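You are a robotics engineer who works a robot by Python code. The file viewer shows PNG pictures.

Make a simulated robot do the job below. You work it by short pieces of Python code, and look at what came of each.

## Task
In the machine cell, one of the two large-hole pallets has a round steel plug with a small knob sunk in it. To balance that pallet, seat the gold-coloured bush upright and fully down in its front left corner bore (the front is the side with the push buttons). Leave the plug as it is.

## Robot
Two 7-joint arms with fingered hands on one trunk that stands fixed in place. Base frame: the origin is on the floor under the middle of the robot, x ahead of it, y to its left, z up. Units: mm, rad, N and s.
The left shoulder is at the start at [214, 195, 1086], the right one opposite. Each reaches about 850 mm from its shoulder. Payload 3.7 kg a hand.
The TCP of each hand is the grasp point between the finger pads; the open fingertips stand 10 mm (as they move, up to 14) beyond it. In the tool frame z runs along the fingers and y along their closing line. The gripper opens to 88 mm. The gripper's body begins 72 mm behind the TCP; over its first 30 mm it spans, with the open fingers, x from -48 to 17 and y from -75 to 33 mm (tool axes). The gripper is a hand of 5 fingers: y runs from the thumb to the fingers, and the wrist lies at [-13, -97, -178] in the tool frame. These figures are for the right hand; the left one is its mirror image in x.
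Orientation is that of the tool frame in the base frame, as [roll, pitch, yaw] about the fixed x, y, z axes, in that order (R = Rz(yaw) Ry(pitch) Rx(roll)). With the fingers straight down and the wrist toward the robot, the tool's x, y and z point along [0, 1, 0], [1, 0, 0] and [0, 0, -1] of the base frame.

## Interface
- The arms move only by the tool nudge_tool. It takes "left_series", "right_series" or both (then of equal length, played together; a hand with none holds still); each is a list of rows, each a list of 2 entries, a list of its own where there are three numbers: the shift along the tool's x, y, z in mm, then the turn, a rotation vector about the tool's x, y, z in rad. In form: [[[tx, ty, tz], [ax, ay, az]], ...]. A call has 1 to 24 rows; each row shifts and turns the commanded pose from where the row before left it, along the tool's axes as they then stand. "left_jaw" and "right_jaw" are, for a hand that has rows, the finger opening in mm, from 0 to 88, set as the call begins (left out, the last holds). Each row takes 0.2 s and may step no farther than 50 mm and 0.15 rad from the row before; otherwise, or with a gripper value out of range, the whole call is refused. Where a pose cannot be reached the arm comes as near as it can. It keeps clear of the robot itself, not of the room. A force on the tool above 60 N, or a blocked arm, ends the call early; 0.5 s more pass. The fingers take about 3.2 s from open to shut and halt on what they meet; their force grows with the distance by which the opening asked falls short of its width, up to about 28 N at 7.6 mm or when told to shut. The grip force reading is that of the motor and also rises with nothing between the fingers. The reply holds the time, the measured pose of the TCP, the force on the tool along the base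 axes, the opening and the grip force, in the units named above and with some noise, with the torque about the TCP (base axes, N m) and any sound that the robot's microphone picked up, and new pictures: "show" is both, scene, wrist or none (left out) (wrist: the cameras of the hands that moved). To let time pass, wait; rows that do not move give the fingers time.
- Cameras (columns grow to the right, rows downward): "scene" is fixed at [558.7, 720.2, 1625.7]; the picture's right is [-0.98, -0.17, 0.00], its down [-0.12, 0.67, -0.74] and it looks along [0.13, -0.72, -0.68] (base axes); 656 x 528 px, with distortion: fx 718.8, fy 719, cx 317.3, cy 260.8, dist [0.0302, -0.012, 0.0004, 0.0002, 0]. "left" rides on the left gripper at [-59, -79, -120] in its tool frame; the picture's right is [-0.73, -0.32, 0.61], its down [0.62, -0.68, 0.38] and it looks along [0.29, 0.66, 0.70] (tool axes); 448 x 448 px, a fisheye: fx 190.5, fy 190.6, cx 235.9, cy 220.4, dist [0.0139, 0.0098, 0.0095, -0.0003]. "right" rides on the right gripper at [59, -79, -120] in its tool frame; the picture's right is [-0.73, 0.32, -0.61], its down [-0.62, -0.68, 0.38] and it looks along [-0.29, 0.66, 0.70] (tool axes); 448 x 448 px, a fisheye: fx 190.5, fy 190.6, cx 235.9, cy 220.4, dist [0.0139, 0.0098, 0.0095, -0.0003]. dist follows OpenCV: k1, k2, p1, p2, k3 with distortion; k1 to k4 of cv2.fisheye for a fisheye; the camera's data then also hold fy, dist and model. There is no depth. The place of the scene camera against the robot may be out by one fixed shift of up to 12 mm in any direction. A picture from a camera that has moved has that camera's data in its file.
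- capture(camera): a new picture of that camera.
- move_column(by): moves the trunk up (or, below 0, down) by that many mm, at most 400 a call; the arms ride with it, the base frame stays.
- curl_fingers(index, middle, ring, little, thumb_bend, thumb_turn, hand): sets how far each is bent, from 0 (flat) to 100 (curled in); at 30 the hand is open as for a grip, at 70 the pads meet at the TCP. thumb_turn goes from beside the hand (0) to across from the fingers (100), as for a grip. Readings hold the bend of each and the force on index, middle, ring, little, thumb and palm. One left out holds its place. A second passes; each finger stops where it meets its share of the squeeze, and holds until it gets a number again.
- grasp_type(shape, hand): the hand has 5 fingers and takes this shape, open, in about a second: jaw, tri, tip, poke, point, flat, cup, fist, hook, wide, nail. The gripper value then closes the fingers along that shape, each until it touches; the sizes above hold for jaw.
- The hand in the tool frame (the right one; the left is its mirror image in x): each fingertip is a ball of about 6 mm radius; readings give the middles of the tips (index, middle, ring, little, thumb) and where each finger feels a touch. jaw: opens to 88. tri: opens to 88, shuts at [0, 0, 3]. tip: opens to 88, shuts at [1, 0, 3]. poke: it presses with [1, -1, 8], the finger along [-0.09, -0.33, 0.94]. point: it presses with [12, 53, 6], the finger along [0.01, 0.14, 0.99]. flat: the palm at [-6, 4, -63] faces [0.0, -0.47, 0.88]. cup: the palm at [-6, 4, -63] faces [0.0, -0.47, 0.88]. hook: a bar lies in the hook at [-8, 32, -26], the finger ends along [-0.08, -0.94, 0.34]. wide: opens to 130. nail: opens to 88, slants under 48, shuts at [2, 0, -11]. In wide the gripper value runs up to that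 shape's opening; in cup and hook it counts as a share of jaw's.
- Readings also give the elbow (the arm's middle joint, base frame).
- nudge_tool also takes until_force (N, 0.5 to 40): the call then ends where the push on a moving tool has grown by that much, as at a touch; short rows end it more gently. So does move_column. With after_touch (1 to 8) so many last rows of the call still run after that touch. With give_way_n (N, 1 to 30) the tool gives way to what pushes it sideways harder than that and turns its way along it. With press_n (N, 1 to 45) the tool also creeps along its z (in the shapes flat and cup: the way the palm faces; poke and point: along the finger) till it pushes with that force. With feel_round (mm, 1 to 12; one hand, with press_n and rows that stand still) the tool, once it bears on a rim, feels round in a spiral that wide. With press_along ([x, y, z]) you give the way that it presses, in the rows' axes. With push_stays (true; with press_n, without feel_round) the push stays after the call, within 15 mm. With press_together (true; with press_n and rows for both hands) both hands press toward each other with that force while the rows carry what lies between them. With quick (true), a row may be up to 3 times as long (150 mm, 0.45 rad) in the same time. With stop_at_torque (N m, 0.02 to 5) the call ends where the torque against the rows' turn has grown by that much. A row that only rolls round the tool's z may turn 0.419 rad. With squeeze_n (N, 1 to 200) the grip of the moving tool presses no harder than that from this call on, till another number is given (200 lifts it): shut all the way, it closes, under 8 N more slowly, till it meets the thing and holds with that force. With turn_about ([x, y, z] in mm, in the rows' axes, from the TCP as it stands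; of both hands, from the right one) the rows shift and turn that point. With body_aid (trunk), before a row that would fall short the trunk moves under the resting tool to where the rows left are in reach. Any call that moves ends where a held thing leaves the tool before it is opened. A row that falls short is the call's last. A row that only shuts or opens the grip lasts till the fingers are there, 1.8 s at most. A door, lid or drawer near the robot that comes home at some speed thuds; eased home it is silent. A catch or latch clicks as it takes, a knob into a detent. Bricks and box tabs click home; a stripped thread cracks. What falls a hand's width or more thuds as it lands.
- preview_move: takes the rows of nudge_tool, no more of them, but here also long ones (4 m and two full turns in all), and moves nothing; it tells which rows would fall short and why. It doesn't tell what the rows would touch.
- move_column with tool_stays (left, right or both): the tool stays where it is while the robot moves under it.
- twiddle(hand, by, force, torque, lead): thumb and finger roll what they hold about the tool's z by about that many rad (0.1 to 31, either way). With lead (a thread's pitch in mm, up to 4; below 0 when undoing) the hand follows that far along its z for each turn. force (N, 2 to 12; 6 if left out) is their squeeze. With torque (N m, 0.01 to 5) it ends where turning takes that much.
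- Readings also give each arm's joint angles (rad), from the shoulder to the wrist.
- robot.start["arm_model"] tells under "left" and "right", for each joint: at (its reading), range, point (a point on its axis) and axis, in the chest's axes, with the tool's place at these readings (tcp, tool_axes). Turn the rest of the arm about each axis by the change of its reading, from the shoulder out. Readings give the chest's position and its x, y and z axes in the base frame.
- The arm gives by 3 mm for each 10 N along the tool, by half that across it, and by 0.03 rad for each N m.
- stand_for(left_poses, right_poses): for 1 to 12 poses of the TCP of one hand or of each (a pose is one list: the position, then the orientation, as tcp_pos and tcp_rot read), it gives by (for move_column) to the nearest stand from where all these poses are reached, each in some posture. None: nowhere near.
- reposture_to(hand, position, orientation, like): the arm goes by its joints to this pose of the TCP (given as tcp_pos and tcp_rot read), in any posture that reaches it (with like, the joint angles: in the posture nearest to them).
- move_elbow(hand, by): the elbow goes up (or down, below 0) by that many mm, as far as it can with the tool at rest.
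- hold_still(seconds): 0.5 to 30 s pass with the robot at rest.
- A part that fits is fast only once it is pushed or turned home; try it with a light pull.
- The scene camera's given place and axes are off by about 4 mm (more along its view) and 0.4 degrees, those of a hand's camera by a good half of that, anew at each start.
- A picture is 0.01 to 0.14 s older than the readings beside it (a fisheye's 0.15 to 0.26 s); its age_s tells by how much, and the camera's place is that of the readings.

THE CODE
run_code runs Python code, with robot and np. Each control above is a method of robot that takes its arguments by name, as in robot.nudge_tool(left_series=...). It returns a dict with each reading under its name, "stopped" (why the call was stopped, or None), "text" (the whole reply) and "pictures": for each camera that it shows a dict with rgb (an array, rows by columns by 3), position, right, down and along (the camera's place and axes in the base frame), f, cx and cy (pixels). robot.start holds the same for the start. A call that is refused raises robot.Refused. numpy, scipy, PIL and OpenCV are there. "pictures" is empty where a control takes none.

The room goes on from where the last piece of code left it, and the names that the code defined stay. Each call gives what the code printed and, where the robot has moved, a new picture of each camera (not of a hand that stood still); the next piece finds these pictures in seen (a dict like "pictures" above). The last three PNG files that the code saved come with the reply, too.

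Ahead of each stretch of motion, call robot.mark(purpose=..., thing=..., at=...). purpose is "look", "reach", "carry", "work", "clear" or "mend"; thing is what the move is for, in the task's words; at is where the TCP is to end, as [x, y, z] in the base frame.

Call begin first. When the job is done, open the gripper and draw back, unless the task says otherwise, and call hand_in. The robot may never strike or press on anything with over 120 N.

Request:
begin()

```text
The code runs in /workdir/runs/start0.
t: 0.0
left_tcp_pos: [492.2, 355.7, 1194.6]
left_tcp_rot: [-3.142, 0.0, 1.572]
left_ft_force: [0.2, 0.1, -0.5]
left_wrist_torque: [-0.03, -0.01, 0.03]
left_gripper_width: 87.4
left_grip_force: 0.1
left_shape: jaw
left_bend: [30.0, 30.0, 30.0, 30.0, 30.0, 97.0]
left_finger forces: [0.0, 0.1, 0.1, 0.0, 0.1, 0.0]
left_fingertips: [[-5.3, 50.1, 1.4], [9.0, 50.3, 3.0], [23.7, 50.6, -0.3], [36.2, 47.6, -16.7], [0.4, -49.9, 0.7]]
left_joint angles: [2.375, 1.377, -0.688, 2.059, 1.719, -2.011, 0.679]
left_elbow: [288.7, 517.5, 1124.1]
right_tcp_pos: [479.3, -19.8, 1174.9]
right_tcp_rot: [-3.142, 0.001, 1.574]
right_ft_force: [-0.1, 0.1, -0.1]
right_wrist_torque: [-0.01, 0.0, -0.01]
right_gripper_width: 87.9
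right_grip_force: 0.1
right_shape: jaw
right_bend: [30.0, 30.0, 30.0, 30.0, 30.0, 97.0]
right_finger forces: [0.0, 0.0, 0.0, 0.0, 0.0, 0.1]
right_fingertips: [[5.1, 49.5, 2.1], [-8.7, 49.7, 2.8], [-22.8, 49.7, 0.8], [-35.9, 48.6, -15.8], [0.0, -50.1, 1.4]]
right_joint angles: [2.69, 0.431, -1.063, 2.161, -1.4, 2.011, -1.401]
right_elbow: [476.7, -310.4, 1254.8]
trunk travel left (down, up): [-113.0, 303.0]
chest position: [196.7, 0.8, 1097.3]
chest axes: [[0.8292, 0.0003, -0.5589], [-0.0004, 1.0, 0.0], [0.5589, 0.0002, 0.8292]]
at 0 s; pictures: scene, right, left
```

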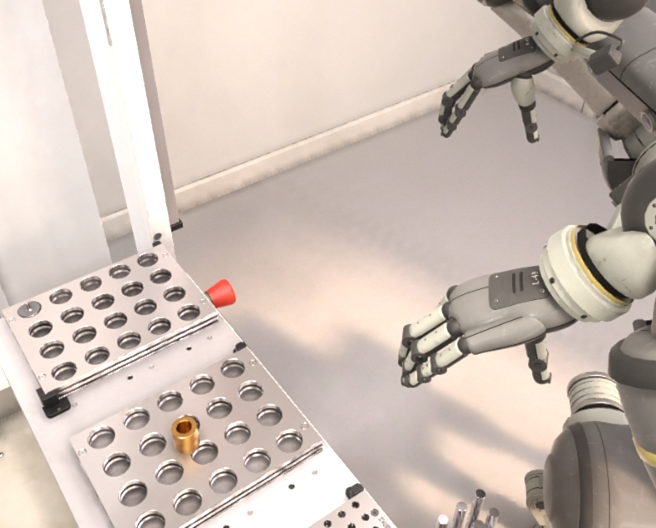

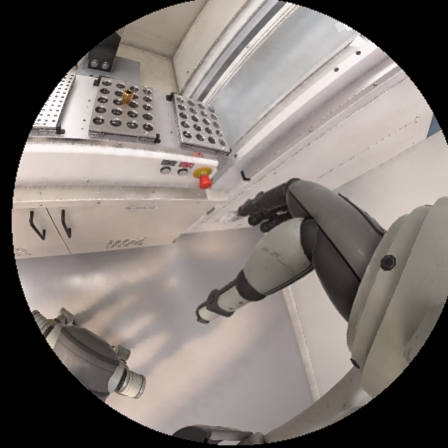

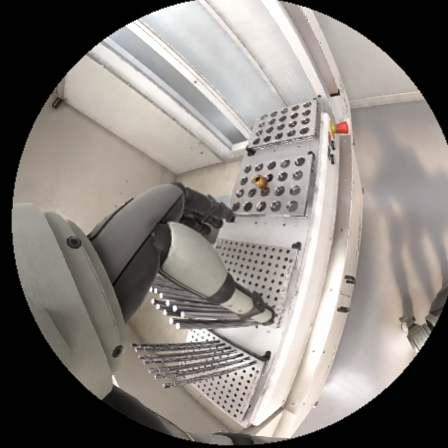

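```python
import cv2, json
from PIL import Image
print(robot.start.keys())
for k,v in robot.start['pictures'].items():
    print(k,{a:(b if a!='rgb' else b.shape) for a,b in v.items()})
print(robot.start['arm_model'])
P0=robot.start['pictures']
def save(im,name,box=None,s=3):
    if box: im=im[box[1]:box[3],box[0]:box[2]]
    Image.fromarray(cv2.resize(im,None,fx=s,fy=s,interpolation=cv2.INTER_CUBIC)).save(name)
save(P0['scene']['rgb'],'a.png',(0,220,340,528),4)
save(P0['right']['rgb'],'b.png',(60,50,260,210),6)
save(P0['left']['rgb'],'c.png',(200,80,380,250),6)
```

```text
dict_keys(['stopped', 'text', 't', 'left_tcp_pos', 'left_tcp_rot', 'left_ft_force', 'left_wrist_torque', 'left_gripper_width', 'left_grip_force', 'left_shape', 'left_bend', 'left_finger forces', 'left_fingertips', 'left_joint angles', 'left_elbow', 'right_tcp_pos', 'right_tcp_rot', 'right_ft_force', 'right_wrist_torque', 'right_gripper_width', 'right_grip_force', 'right_shape', 'right_bend', 'right_finger forces', 'right_fingertips', 'right_joint angles', 'right_elbow', 'trunk travel left (down, up)', 'chest position', 'chest axes', 'pictures', 'arm_model'])
scene {'position': array([ 558.7,  720.2, 1625.7]), 'right': array([-0.9847, -0.1745,  0.    ]), 'down': array([-0.1182,  0.6668, -0.7358]), 'along': array([ 0.1284, -0.7245, -0.6772]), 'f': 718.8, 'cx': 317.3, 'cy': 260.8, 'fy': 719.0, 'dist': array([ 0.0302, -0.012 ,  0.0004,  0.0002,  0.    ]), 'model': 'radial', 'age_s': 0.038, 'rgb': (528, 656, 3)}
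right {'position': array([ 401. ,   40.4, 1295.3]), 'right': array([ 0.3246, -0.7253,  0.6072]), 'down': array([-0.6808, -0.6248, -0.3823]), 'along': array([ 0.6565, -0.2893, -0.6966]), 'f': 190.5, 'cx': 235.9, 'cy': 220.4, 'fy': 190.6, 'dist': array([ 0.0139,  0.0098,  0.0095, -0.0003]), 'model': 'fisheye', 'age_s': 0.203, 'rgb': (448, 448, 3)}
left {'position': array([ 413.6,  296. , 1315.5]), 'right': array([-0.3232, -0.7252, -0.6079]), 'down': array([-0.6822,  0.6238, -0.3814]), 'along': array([ 0.6558,  0.2915, -0.6963]), 'f': 190.5, 'cx': 235.9, 'cy': 220.4, 'fy': 190.6, 'dist': array([ 0.0139,  0.0098,  0.0095, -0.0003]), 'model': 'fisheye', 'age_s': 0.199, 'rgb': (448, 448, 3)}
{'left': {'at': [2.37487, 1.37706, -0.68801, 2.05931, 1.71897, -2.0101, 0.67911], 'range': [[-1.15192, 2.96706], [-0.40143, 2.56563], [-2.56563, 2.56563], [0.03491, 2.51327], [-2.86234, 2.86234], [-2.00713, 2.00713], [-3.00197, 3.00197]], 'point': [[20.0, 125.0, 0.0], [20.0, 195.0, 0.0], [33.3, 293.0, 13.8], [60.7, 517.9, 75.7], [45.6, 486.3, 172.3], [9.6, 367.6, 340.4], [61.6, 367.6, 322.4]], 'axis': [[0.0, -1.0, 0.0], [-0.7201, 0.0, 0.6938], [-0.1335, -0.9813, -0.1386], [0.9833, -0.1487, 0.1053], [0.1721, 0.5684, -0.8045], [-0.2043, -0.7784, -0.5936], [-0.9454, -0.0005, 0.326]], 'slides': [False, False, False, False, False, False, False], 'tcp': [189.4, 355.1, 247.0], 'tool_axes': [[-0.0006, 1.0, -0.0002], [0.8293, 0.0006, 0.5588], [0.5588, 0.0002, -0.8293]]}, 'right': {'at': [2.68973, 0.43092, -1.06308, 2.16159, -1.39906, 2.00992, -1.40115], 'range': [[-1.15192, 2.96706], [-0.40143, 2.56563], [-2.56563, 2.56563], [0.03491, 2.51327], [-2.86234, 2.86234], [-2.00713, 2.00713], [-3.00197, 3.00197]], 'point': [[20.0, -125.0, 0.0], [20.0, -195.0, 0.0], [59.6, -236.7, 81.6], [143.7, -310.2, 288.3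], [104.5, -219.6, 317.0], [10.1, -33.3, 315.7], [62.1, -33.3, 297.8]], 'axis': [[0.0, -1.0, 0.0], [0.8997, 0.0, -0.4366], [0.3967, -0.4176, 0.8175], [-0.8748, -0.4418, 0.1988], [-0.4519, 0.892, -0.0064], [-0.3215, -0.1695, -0.9316], [0.9453, -0.0001, -0.3262]], 'slides': [False, False, False, False, False, False, False], 'tcp': [189.8, -20.7, 222.3], 'tool_axes': [[-0.0002, 1.0, -0.0007], [0.8294, 0.0006, 0.5586], [0.5586, -0.0005, -0.8294]]}}
at 0 s; pictures: a.png, b.png, c.png
```

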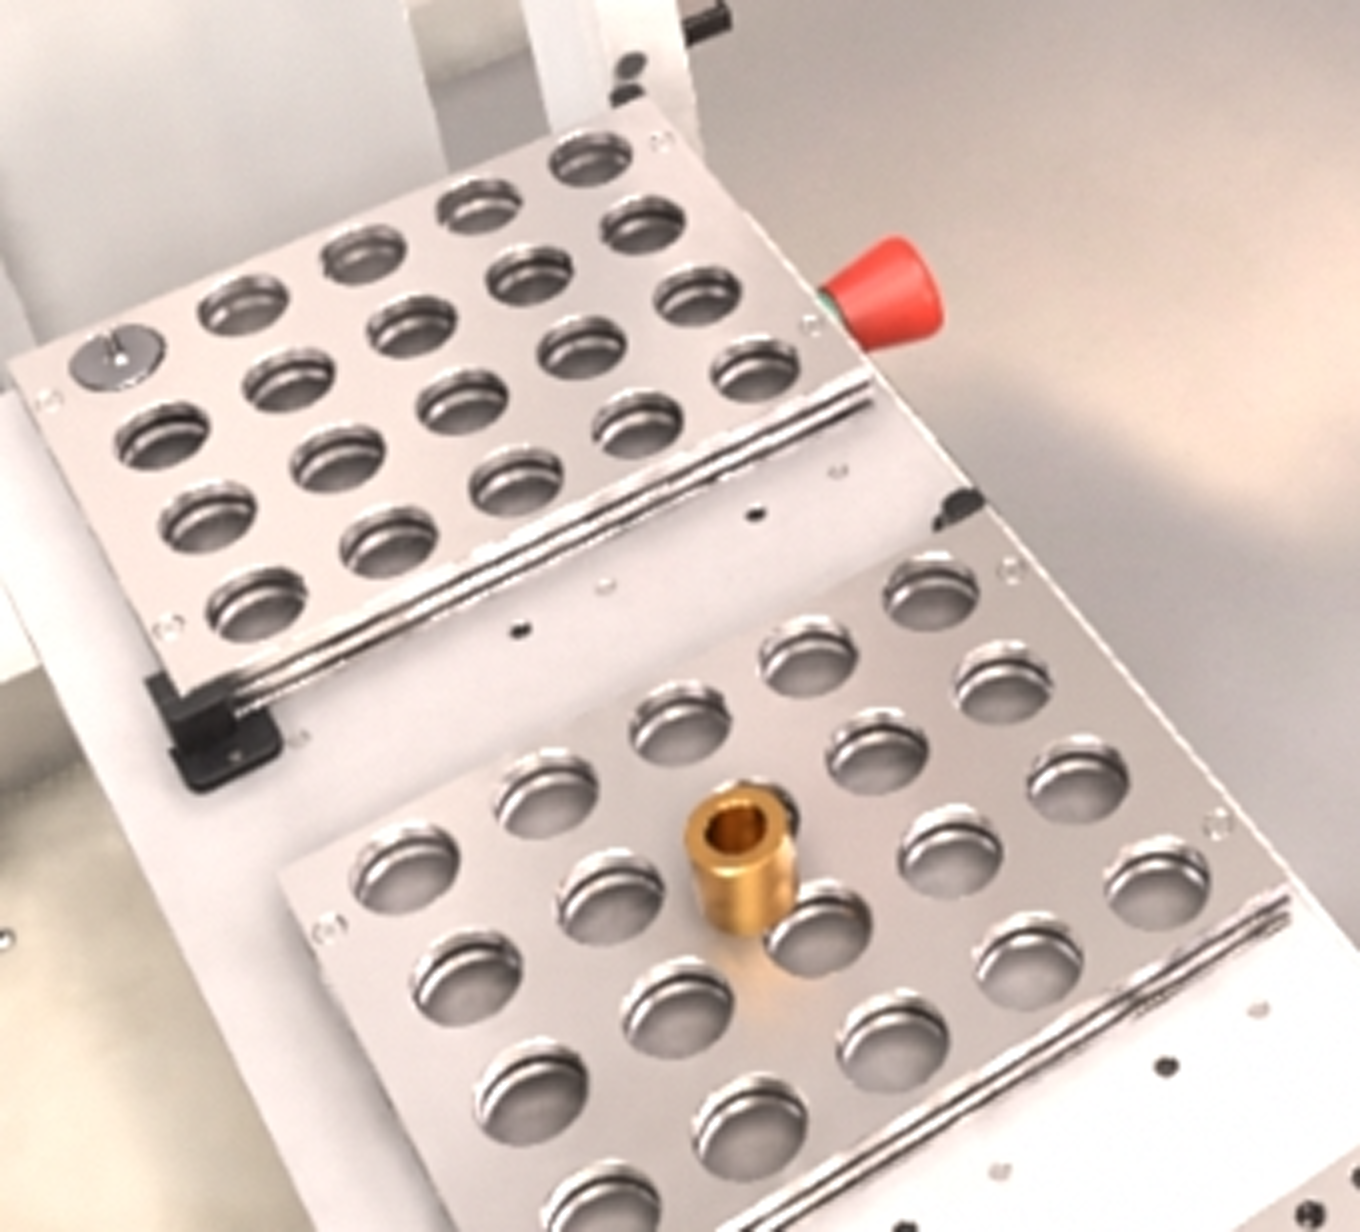

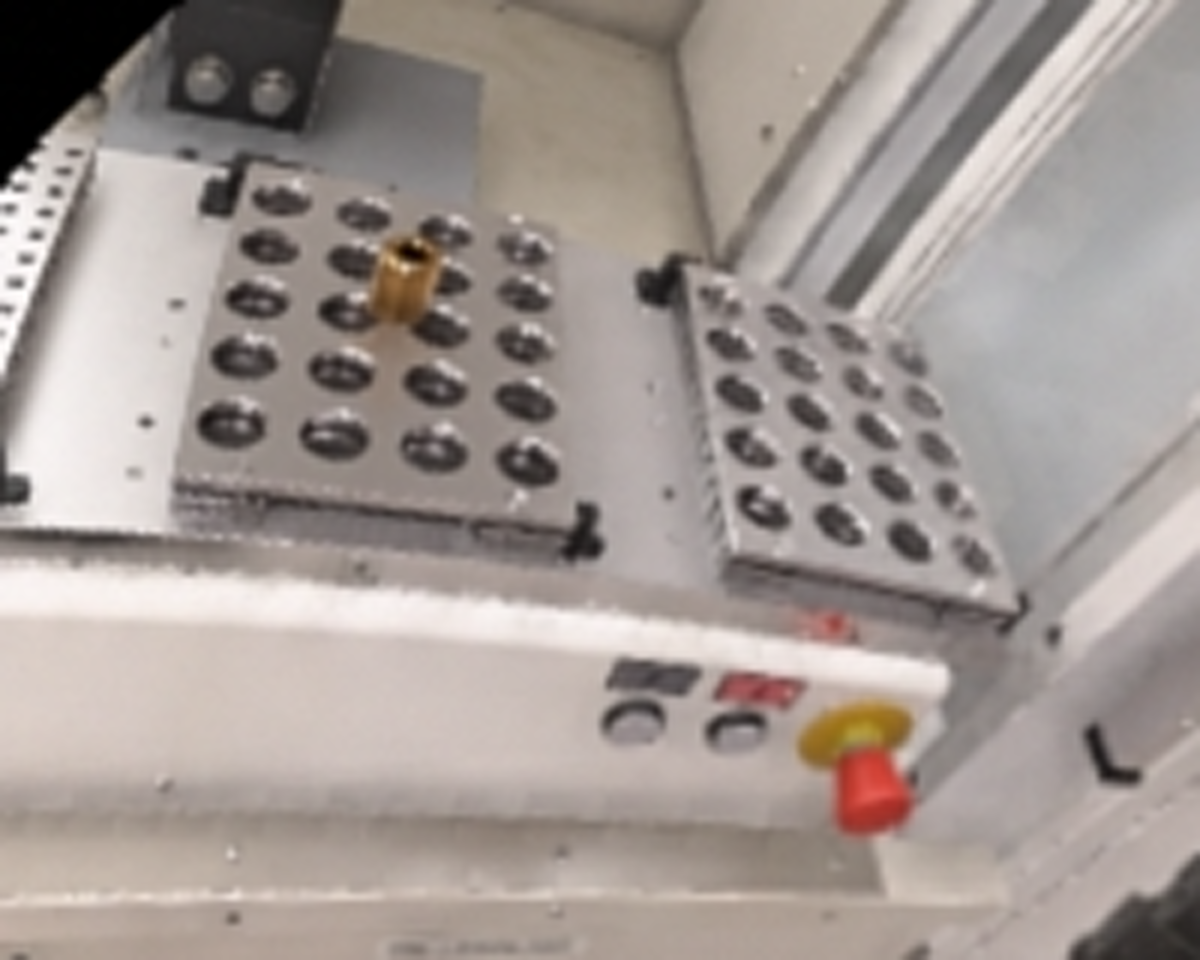

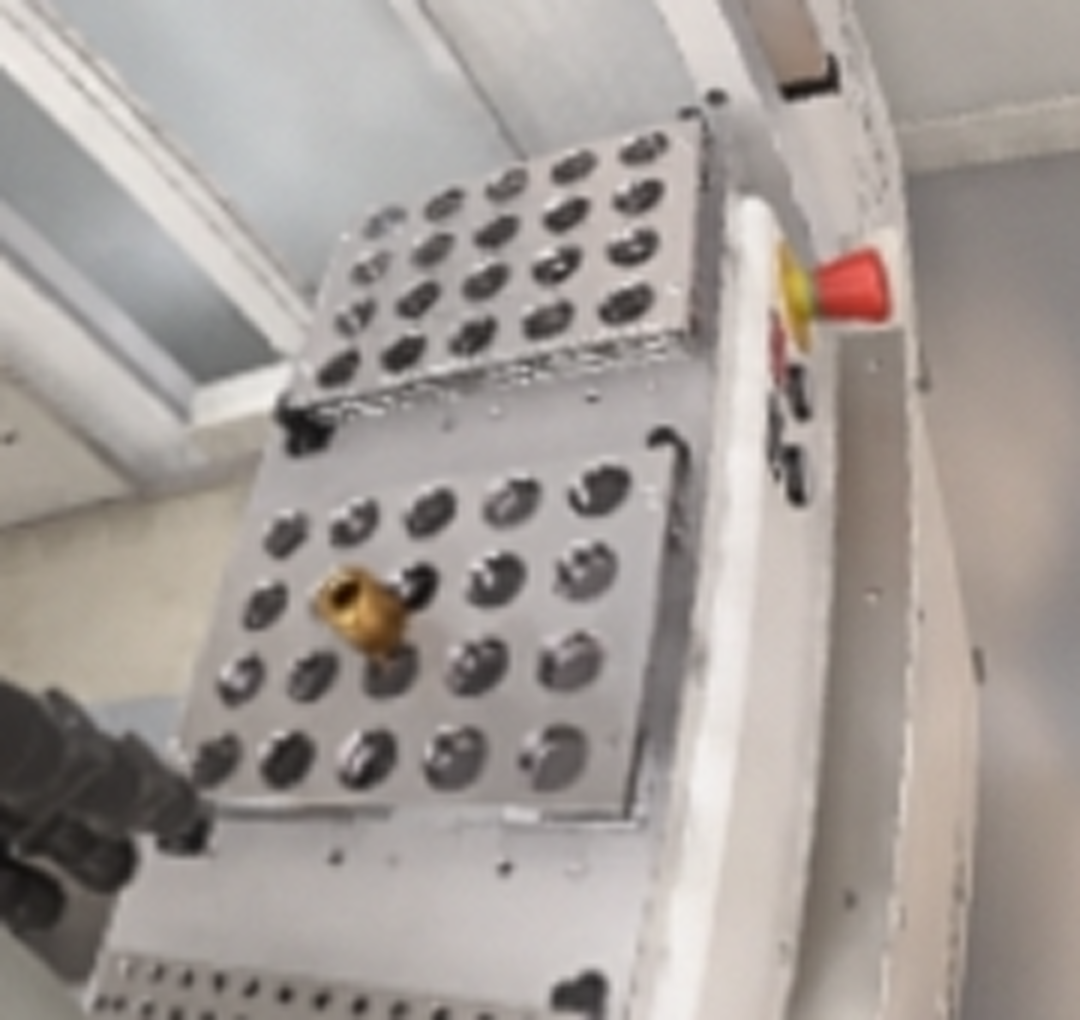

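```python
from scipy.spatial.transform import Rotation as Rot
from scipy.optimize import least_squares
np.set_printoptions(precision=3,suppress=True,linewidth=150)
def camR(c):
    R=np.stack([c['right'],c['down'],c['along']],1); U,_,V=np.linalg.svd(R); return U@V
def proj(c,X,d=None):
    X=np.atleast_2d(np.array(X,float)); R=camR(c); p=np.array(c['position'],float)
    if d is not None:
        p=p+R@d[:3]; R=R@Rot.from_rotvec(d[3:6]).as_matrix()
    Y=(X-p)@R; k=c['dist']
    if c['model']=='fisheye':
        r=np.hypot(Y[:,0],Y[:,1])+1e-12; th=np.arctan2(r,Y[:,2])
        td=th*(1+k[0]*th**2+k[1]*th**4+k[2]*th**6+k[3]*th**8)
        x=td*Y[:,0]/r; y=td*Y[:,1]/r
    else:
        a=Y[:,0]/Y[:,2]; b=Y[:,1]/Y[:,2]; r2=a*a+b*b; g=1+k[0]*r2+k[1]*r2**2+k[4]*r2**3
        x=a*g+2*k[2]*a*b+k[3]*(r2+2*a*a); y=b*g+k[2]*(r2+2*b*b)+2*k[3]*a*b
    return np.stack([c['f']*x+c['cx'],c['fy']*y+c['cy']],1)
def ray(c,uv,d=None):
    K=np.array([[c['f'],0,c['cx']],[0,c['fy'],c['cy']],[0,0,1.]])
    R=camR(c); p=np.array(c['position'],float)
    if d is not None:
        p=p+R@d[:3]; R=R@Rot.from_rotvec(d[3:6]).as_matrix()
    if c['model']=='fisheye':
        x=(uv[0]-c['cx'])/c['f']; y=(uv[1]-c['cy'])/c['fy']; td=np.hypot(x,y); k=c['dist']
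        ths=np.linspace(0,1.7,4000); th=np.interp(td,ths*(1+k[0]*ths**2+k[1]*ths**4+k[2]*ths**6+k[3]*ths**8),ths)
        v=np.array([np.sin(th)*x/td,np.sin(th)*y/td,np.cos(th)])
    else:
        q=cv2.undistortPoints(np.array([[uv]],float),K,np.array(c['dist']))[0,0]; v=np.array([q[0],q[1],1]); v/=np.linalg.norm(v)
    return p,R@v
def tri(rs):
    A=sum(np.eye(3)-np.outer(v,v) for p,v in rs); b=sum((np.eye(3)-np.outer(v,v))@p for p,v in rs)
    X=np.linalg.solve(A,b); return X,[np.linalg.norm(np.cross(X-p,v)) for p,v in rs]
def onz(r,z): p,v=r; return p+v*(z-p[2])/v[2]
def un(pt,box,s): return np.array([(pt[0]+.5)/s-.5+box[0],(pt[1]+.5)/s-.5+box[1]])
N=None
D={'scene':((0,220),4,
 [[[(590,157),(479,204),(363,254),(243,304),(117,357)],[(643,224),(529,273),(411,325),(289,379),(162,435)],[(697,294),(581,346),(462,401),(337,456),(208,516)],[(755,369),(637,423),(516,480),(388,540),(256,603)]],
  [[(930,590),(808,655),(680,721),(545,792),(406,866)],[(1002,682),(877,750),N,(610,896),(467,976)],[(1078,779),(950,850),(818,927),(678,1006),(531,1090)],[(1157,882),(1028,960),(892,1040),(750,1126),N]]]),
 'right':((60,50),6,
 [[[(971,553),(954,498),(938,447),(922,399),(907,355)],[(909,540),(892,482),(877,428),(862,380),(848,336)],[(840,522),(824,463),(810,410),(798,361),(785,319)],[(764,506),(751,446),(740,392),(730,341),(720,298)]],
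  [[(528,461),(527,399),(526,342),(525,291),(524,244)],[(434,446),(436,382),(440,325),N,(446,229)],[(334,435),(341,369),N,N,(363,212)],[(231,424),(245,355),(257,297),(269,245),(281,198)]]]),
 'left':((200,80),6,
 [[[(644,148),(574,166),(507,184),(444,203),(384,221)],[(638,196),(565,213),(496,231),(432,249),(370,267)],[(632,247),(556,264),(485,282),(418,300),(355,317)],[(626,303),(548,320),(474,336),(403,353),(338,368)]],
  [[(600,490),(511,501),(430,512),(354,523),(285,534)],[(586,571),(496,579),N,N,(265,604)],[(571,661),(478,666),(390,671),(312,675),(240,680)],[(553,757),(455,758),(367,759),(287,760),(215,760)]]])}
obs=[]
for cn,(box,s,L) in D.items():
    for p in range(2):
        for r in range(4):
            for c in range(5):
                if L[p][r][c]: obs.append((cn,p,r,c,un(L[p][r][c],box,s)))
for p in range(2):
    for r in (0,3):
        for c in (0,3,4):
            print(p,r,c,tri([ray(P0[o[0]],o[4]) for o in obs if o[1:4]==(p,r,c)]))
```

```text
0 0 0 (array([904.561,  62.395, 980.238]), [np.float64(2.1129762928851132), np.float64(1.4995339013795976), np.float64(2.784216283103673)])
0 0 3 (array([988.309, 147.472, 981.789]), [np.float64(2.590408708507062), np.float64(2.293915314530413), np.float64(1.59072808272375)])
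0 0 4 (array([1016.026,  176.167,  982.605]), [np.float64(2.7433670805405317), np.float64(2.345979362970408), np.float64(1.4388998096917907)])
0 3 0 (array([821.994, 144.965, 978.121]), [np.float64(1.337554577315755), np.float64(1.3803889177635638), np.float64(1.925795995235589)])
0 3 3 (array([904.652, 231.566, 981.064]), [np.float64(0.9683781558110675), np.float64(1.9471941029320805), np.float64(1.806471244279806)])
0 3 4 (array([932.155, 259.937, 981.488]), [np.float64(1.0735574600077453), np.float64(1.287347675885268), np.float64(1.1935746504358393)])
1 0 0 (array([744.314, 221.964, 978.428]), [np.float64(1.687460609622563), np.float64(1.5408281109679505), np.float64(2.221369908962472)])
1 0 3 (array([827.903, 307.702, 981.136]), [np.float64(0.604372591436226), np.float64(1.1131623752418127), np.float64(1.5215983018720258)])
1 0 4 (array([854.839, 336.349, 982.631]), [np.float64(0.5021282629088349), np.float64(1.3164941683984375), np.float64(1.61620783590551)])
1 3 0 (array([659.302, 306.045, 977.596]), [np.float64(3.3408363737669333), np.float64(2.306458345045264), np.float64(2.0232182047048184)])
1 3 3 (array([742.963, 391.916, 980.199]), [np.float64(2.56620832296875), np.float64(1.1959098578790435), np.float64(1.8102263819025448)])
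1 3 4 (array([768.585, 419.735, 981.805]), [np.float64(0.5433092546377555), np.float64(0.5433092546377257)])
at 0 s; pictures: none, as the robot has not moved
```

```python
def grid(q,p,r,c):
    x,y,a=q[3*p:3*p+3]; z,pc,pr=q[6:9]
    u=np.array([np.cos(a),np.sin(a),0]); l=np.array([-np.sin(a),np.cos(a),0])
    return np.array([x,y,z])+c*pc*u+(r-3)*pr*l
ci={'scene':0,'right':1,'left':2}
def res(q):
    o=[]
    for cn,p,r,c,uv in obs:
        d=q[9+6*ci[cn]:15+6*ci[cn]]
        o+=list((proj(P0[cn],grid(q,p,r,c),d)[0]-uv)/0.35)
    o+=list(q[9:12]/7)+list(q[12:15]/0.005)+list(q[15:18]/1.7)+list(q[18:21]/0.003)+list(q[21:24]/1.7)+list(q[24:27]/0.003)
    return np.array(o)
s=least_squares(res,np.r_[822,145,.8,659,306,.8,980,40,40,np.zeros(18)],x_scale='jac')
Q=s.x; print(Q[:9],Q[9:].reshape(3,6),np.std(s.fun)); print(np.sqrt(np.diag(np.linalg.inv(s.jac.T@s.jac)))[:9])
dd={k:Q[9+6*i:15+6*i] for k,i in ci.items()}
bt=tri([ray(P0['scene'],un((735,830),(0,220),4),dd['scene']),ray(P0['right'],un((411,251),(60,50),6),dd['right']),ray(P0['left'],un((345,594),(200,80),6),dd['left'])])
print(bt)
ims=[robot.capture(camera='scene')['pictures']['scene'] for i in range(6)]
S0=dict(ims[0]); S0['rgb']=np.mean([i['rgb'] for i in ims],0).astype(np.uint8)
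save(S0['rgb'],'a.png',(150,395,230,475),12)
save(S0['rgb'],'b.png',(140,270,240,350),12)
save(P0['left']['rgb'],'c.png',None,3)
```

```text
[815.145 144.436   0.79  653.37  304.096   0.79  981.294  40.026  39.714] [[ 11.349  -5.032 -10.943  -0.002  -0.003  -0.001]
 [ -0.518  -0.482  -0.143  -0.006  -0.002  -0.001]
 [  0.804  -0.742   0.601  -0.001   0.002   0.   ]] 0.47115974680726375
[3.589 1.593 0.003 2.383 1.671 0.002 3.092 0.322 0.327]
(array([ 758.463,  326.265, 1009.932]), [np.float64(0.16511071851340708), np.float64(0.3343945255473003), np.float64(0.3024357515237793)])
at 0 s; pictures: a.png, b.png, c.png
```

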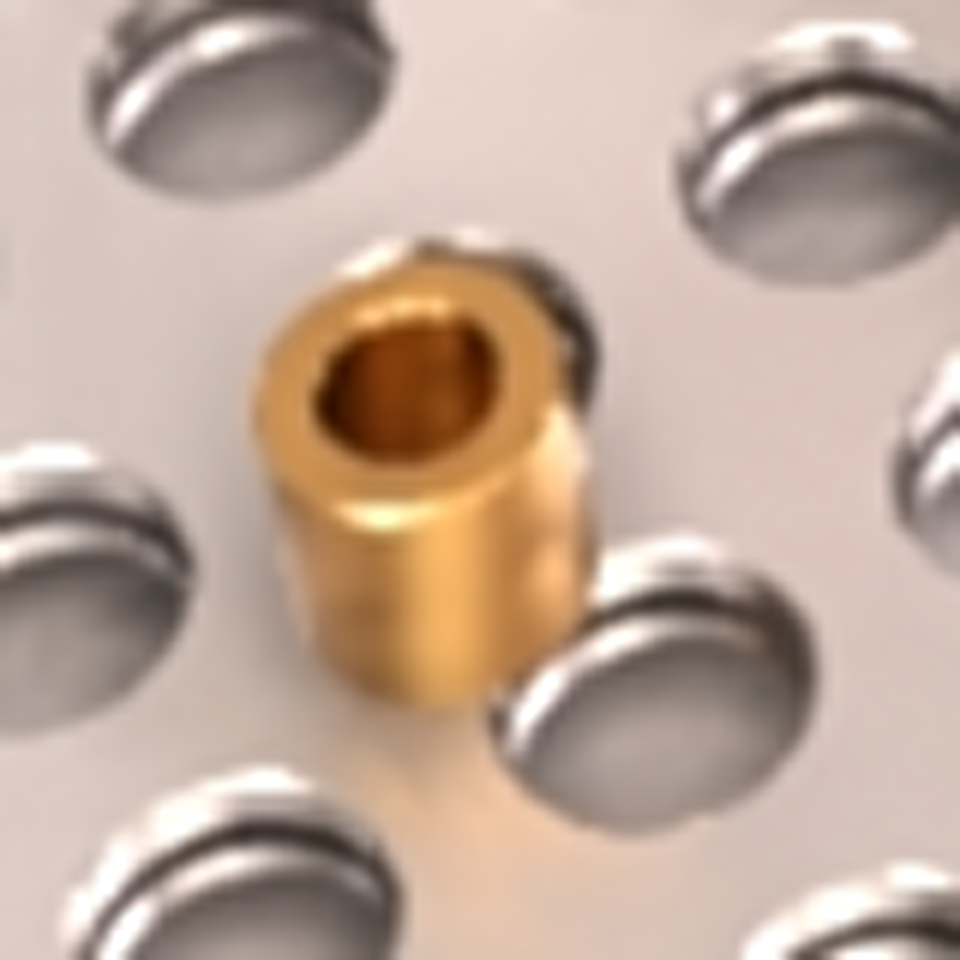

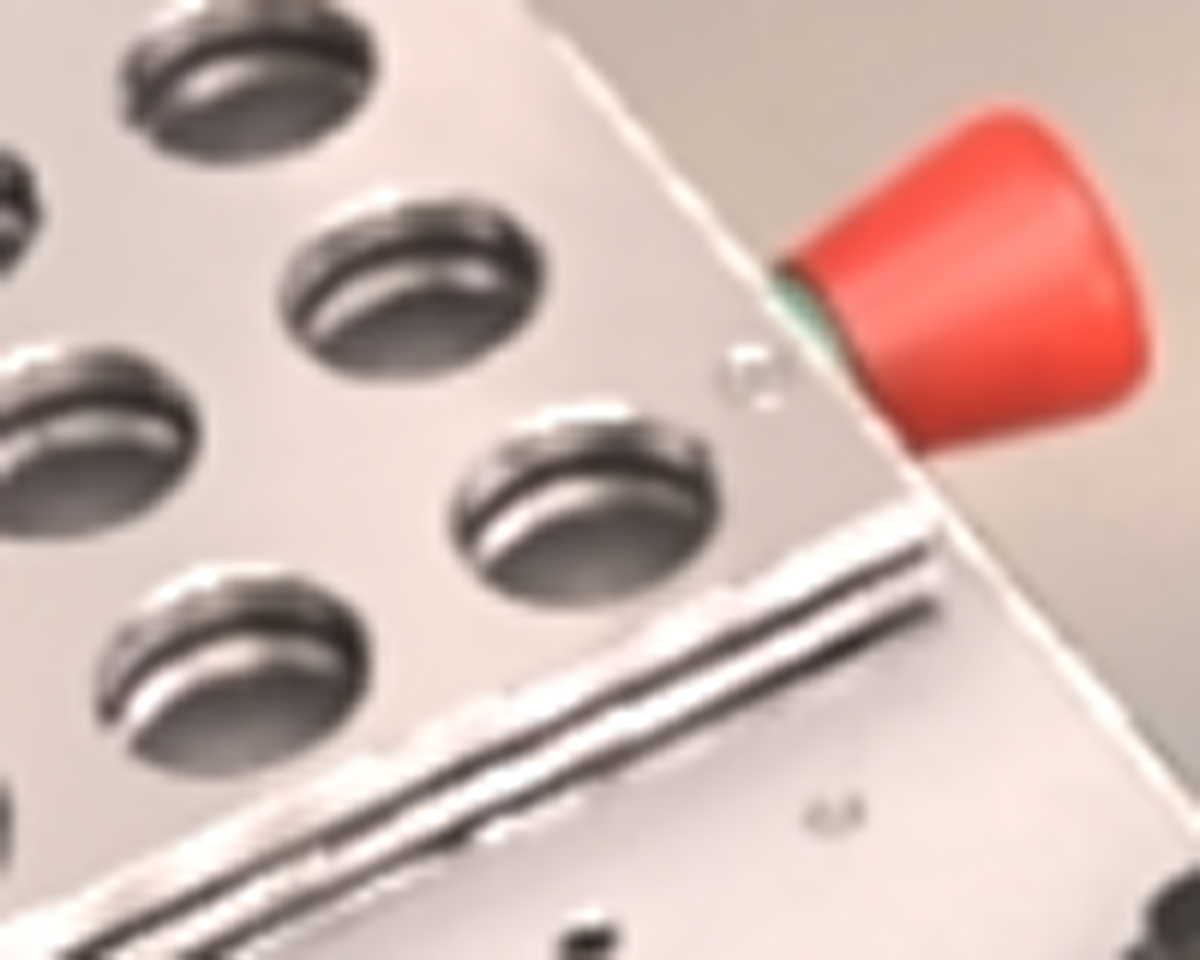

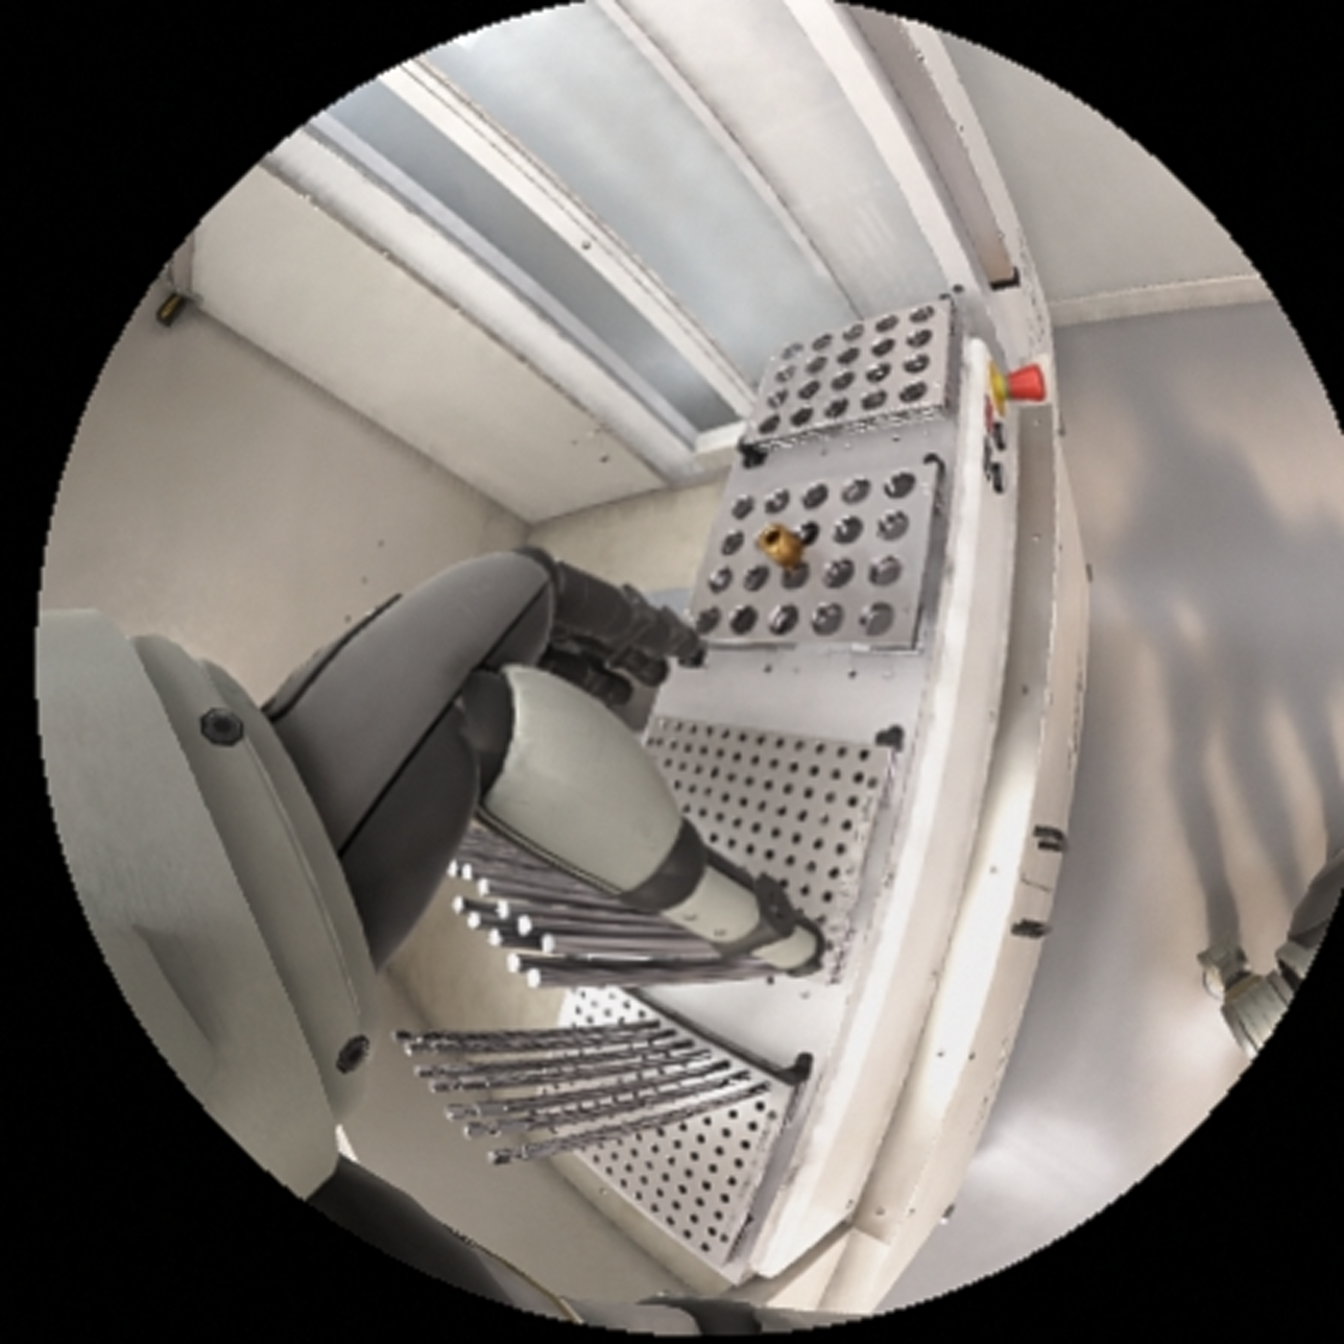

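```python
def t3(a,b,c):
    rs=[]
    if a: rs.append(ray(P0['scene'],un(a,(0,220),4),dd['scene']))
    if b: rs.append(ray(P0['right'],un(b,(60,50),6),dd['right']))
    if c: rs.append(ray(P0['left'],un(c,(200,80),6),dd['left']))
    return tri(rs)
print(t3((756,513),(668,493),(592,399)))
print(t3((520,630),(650,387),(447,424)))
print(t3((1166,1066),(147,421),(504,868)))
print(t3((904,1227),(177,303),(335,858)))
for a in [(443,519),(461,506),(480,493),(494,513)]:
    for c in [(534,977),(514,963),(548,942),(524,924),(496,937),(503,909),(474,919),(458,904),(484,885),(467,871),(453,868)]:
        X,e=tri([ray(P0['scene'],a,dd['scene']),ray(P0['left'],un(c,(0,0),3),dd['left'])])
        if e[0]<2.5: print(a,c,X,round(e[0],1))
def circ(C,r,n=72):
    t=np.linspace(0,2*np.pi,n); return np.array(C)+r*np.stack([np.cos(t),np.sin(t),0*t],1)
def overlay(c,name,box,s,curves,d=None):
    im=c['rgb'][box[1]:box[3],box[0]:box[2]]; im=cv2.resize(im,None,fx=s,fy=s,interpolation=cv2.INTER_CUBIC).copy()
    for X,col in curves:
        uv=(proj(c,X,d)-np.array(box[:2])+.5)*s-.5
        for p in uv: cv2.circle(im,(int(round(p[0])),int(round(p[1]))),1,col,-1)
    Image.fromarray(im).save(name)
B=bt[0]
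cv=[(circ(grid(Q,p,r,c),13),(0,255,0)) for p in range(2) for r in range(4) for c in range(5)]+[(circ(B,12.5),(0,0,255)),(circ([B[0],B[1],Q[6]],12.5),(0,0,255))]
overlay(S0,'a.png',(150,395,230,475),12,cv,dd['scene'])
overlay(S0,'b.png',(20,290,240,430),6,cv,dd['scene'])
save(P0['right']['rgb'],'c.png',None,3)
def Rdown(yaw,lean=0,side=0):
    return (Rot.from_euler('z',yaw)*Rot.from_euler('y',-lean)*Rot.from_euler('x',side)*Rot.from_matrix([[0,1,0],[1,0,0],[0,0,-1]]))
def pose(p,R): return list(map(float,p))+list(map(float,R.as_euler('xyz')))
for yaw in (-0.6,-0.3,0,0.3,0.6,0.9):
    for h in ('left','right'):
        R=Rdown(yaw)
        r=robot.stand_for(**{h+'_poses':[pose([758,326,1003],R),pose([758,326,1060],R),pose([815,144,1040],R),pose([815,144,990],R)]})
        print(yaw,h,r['text'])
```

```text
(array([805.484, 183.841, 959.061]), [np.float64(0.5787276278548699), np.float64(0.6253094005974514), np.float64(1.0485754940902554)])
(array([859.694, 239.009, 958.987]), [np.float64(0.5111593421567473), np.float64(1.029079807842856), np.float64(0.7548350524065413)])
(array([643.929, 343.566, 959.031]), [np.float64(0.44233343873928777), np.float64(0.4319656071171992), np.float64(0.6054609689146907)])
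(array([698.315, 398.218, 959.783]), [np.float64(0.2596964150449835), np.float64(0.49289106019663537), np.float64(0.6144438185943585)])
(443, 519) (503, 909) [ 507.163  475.11  1184.559] 0.2
(443, 519) (474, 919) [ 506.223  481.531 1194.688] 1.8
(443, 519) (458, 904) [ 509.433  483.384 1200.488] 1.2
(461, 506) (524, 924) [ 495.778  463.464 1184.406] 0.4
(461, 506) (496, 937) [ 494.547  469.716 1193.563] 2.1
(461, 506) (474, 919) [ 498.486  472.493 1200.88 ] 1.3
(480, 493) (548, 942) [ 483.516  451.504 1184.565] 0.6
(480, 493) (496, 937) [ 486.58   460.63  1200.415] 1.5
(494, 513) (534, 977) [ 474.245  464.325 1184.161] 0.7
-0.6 left by: -100.0
-0.6 right by: None
-0.3 left by: -100.0
-0.3 right by: None
0 left by: 0.0
0 right by: None
0.3 left by: -100.0
0.3 right by: None
0.6 left by: -100.0
0.6 right by: None
0.9 left by: -100.0
0.9 right by: None
at 0 s; pictures: scene, a.png, b.png, c.png
```

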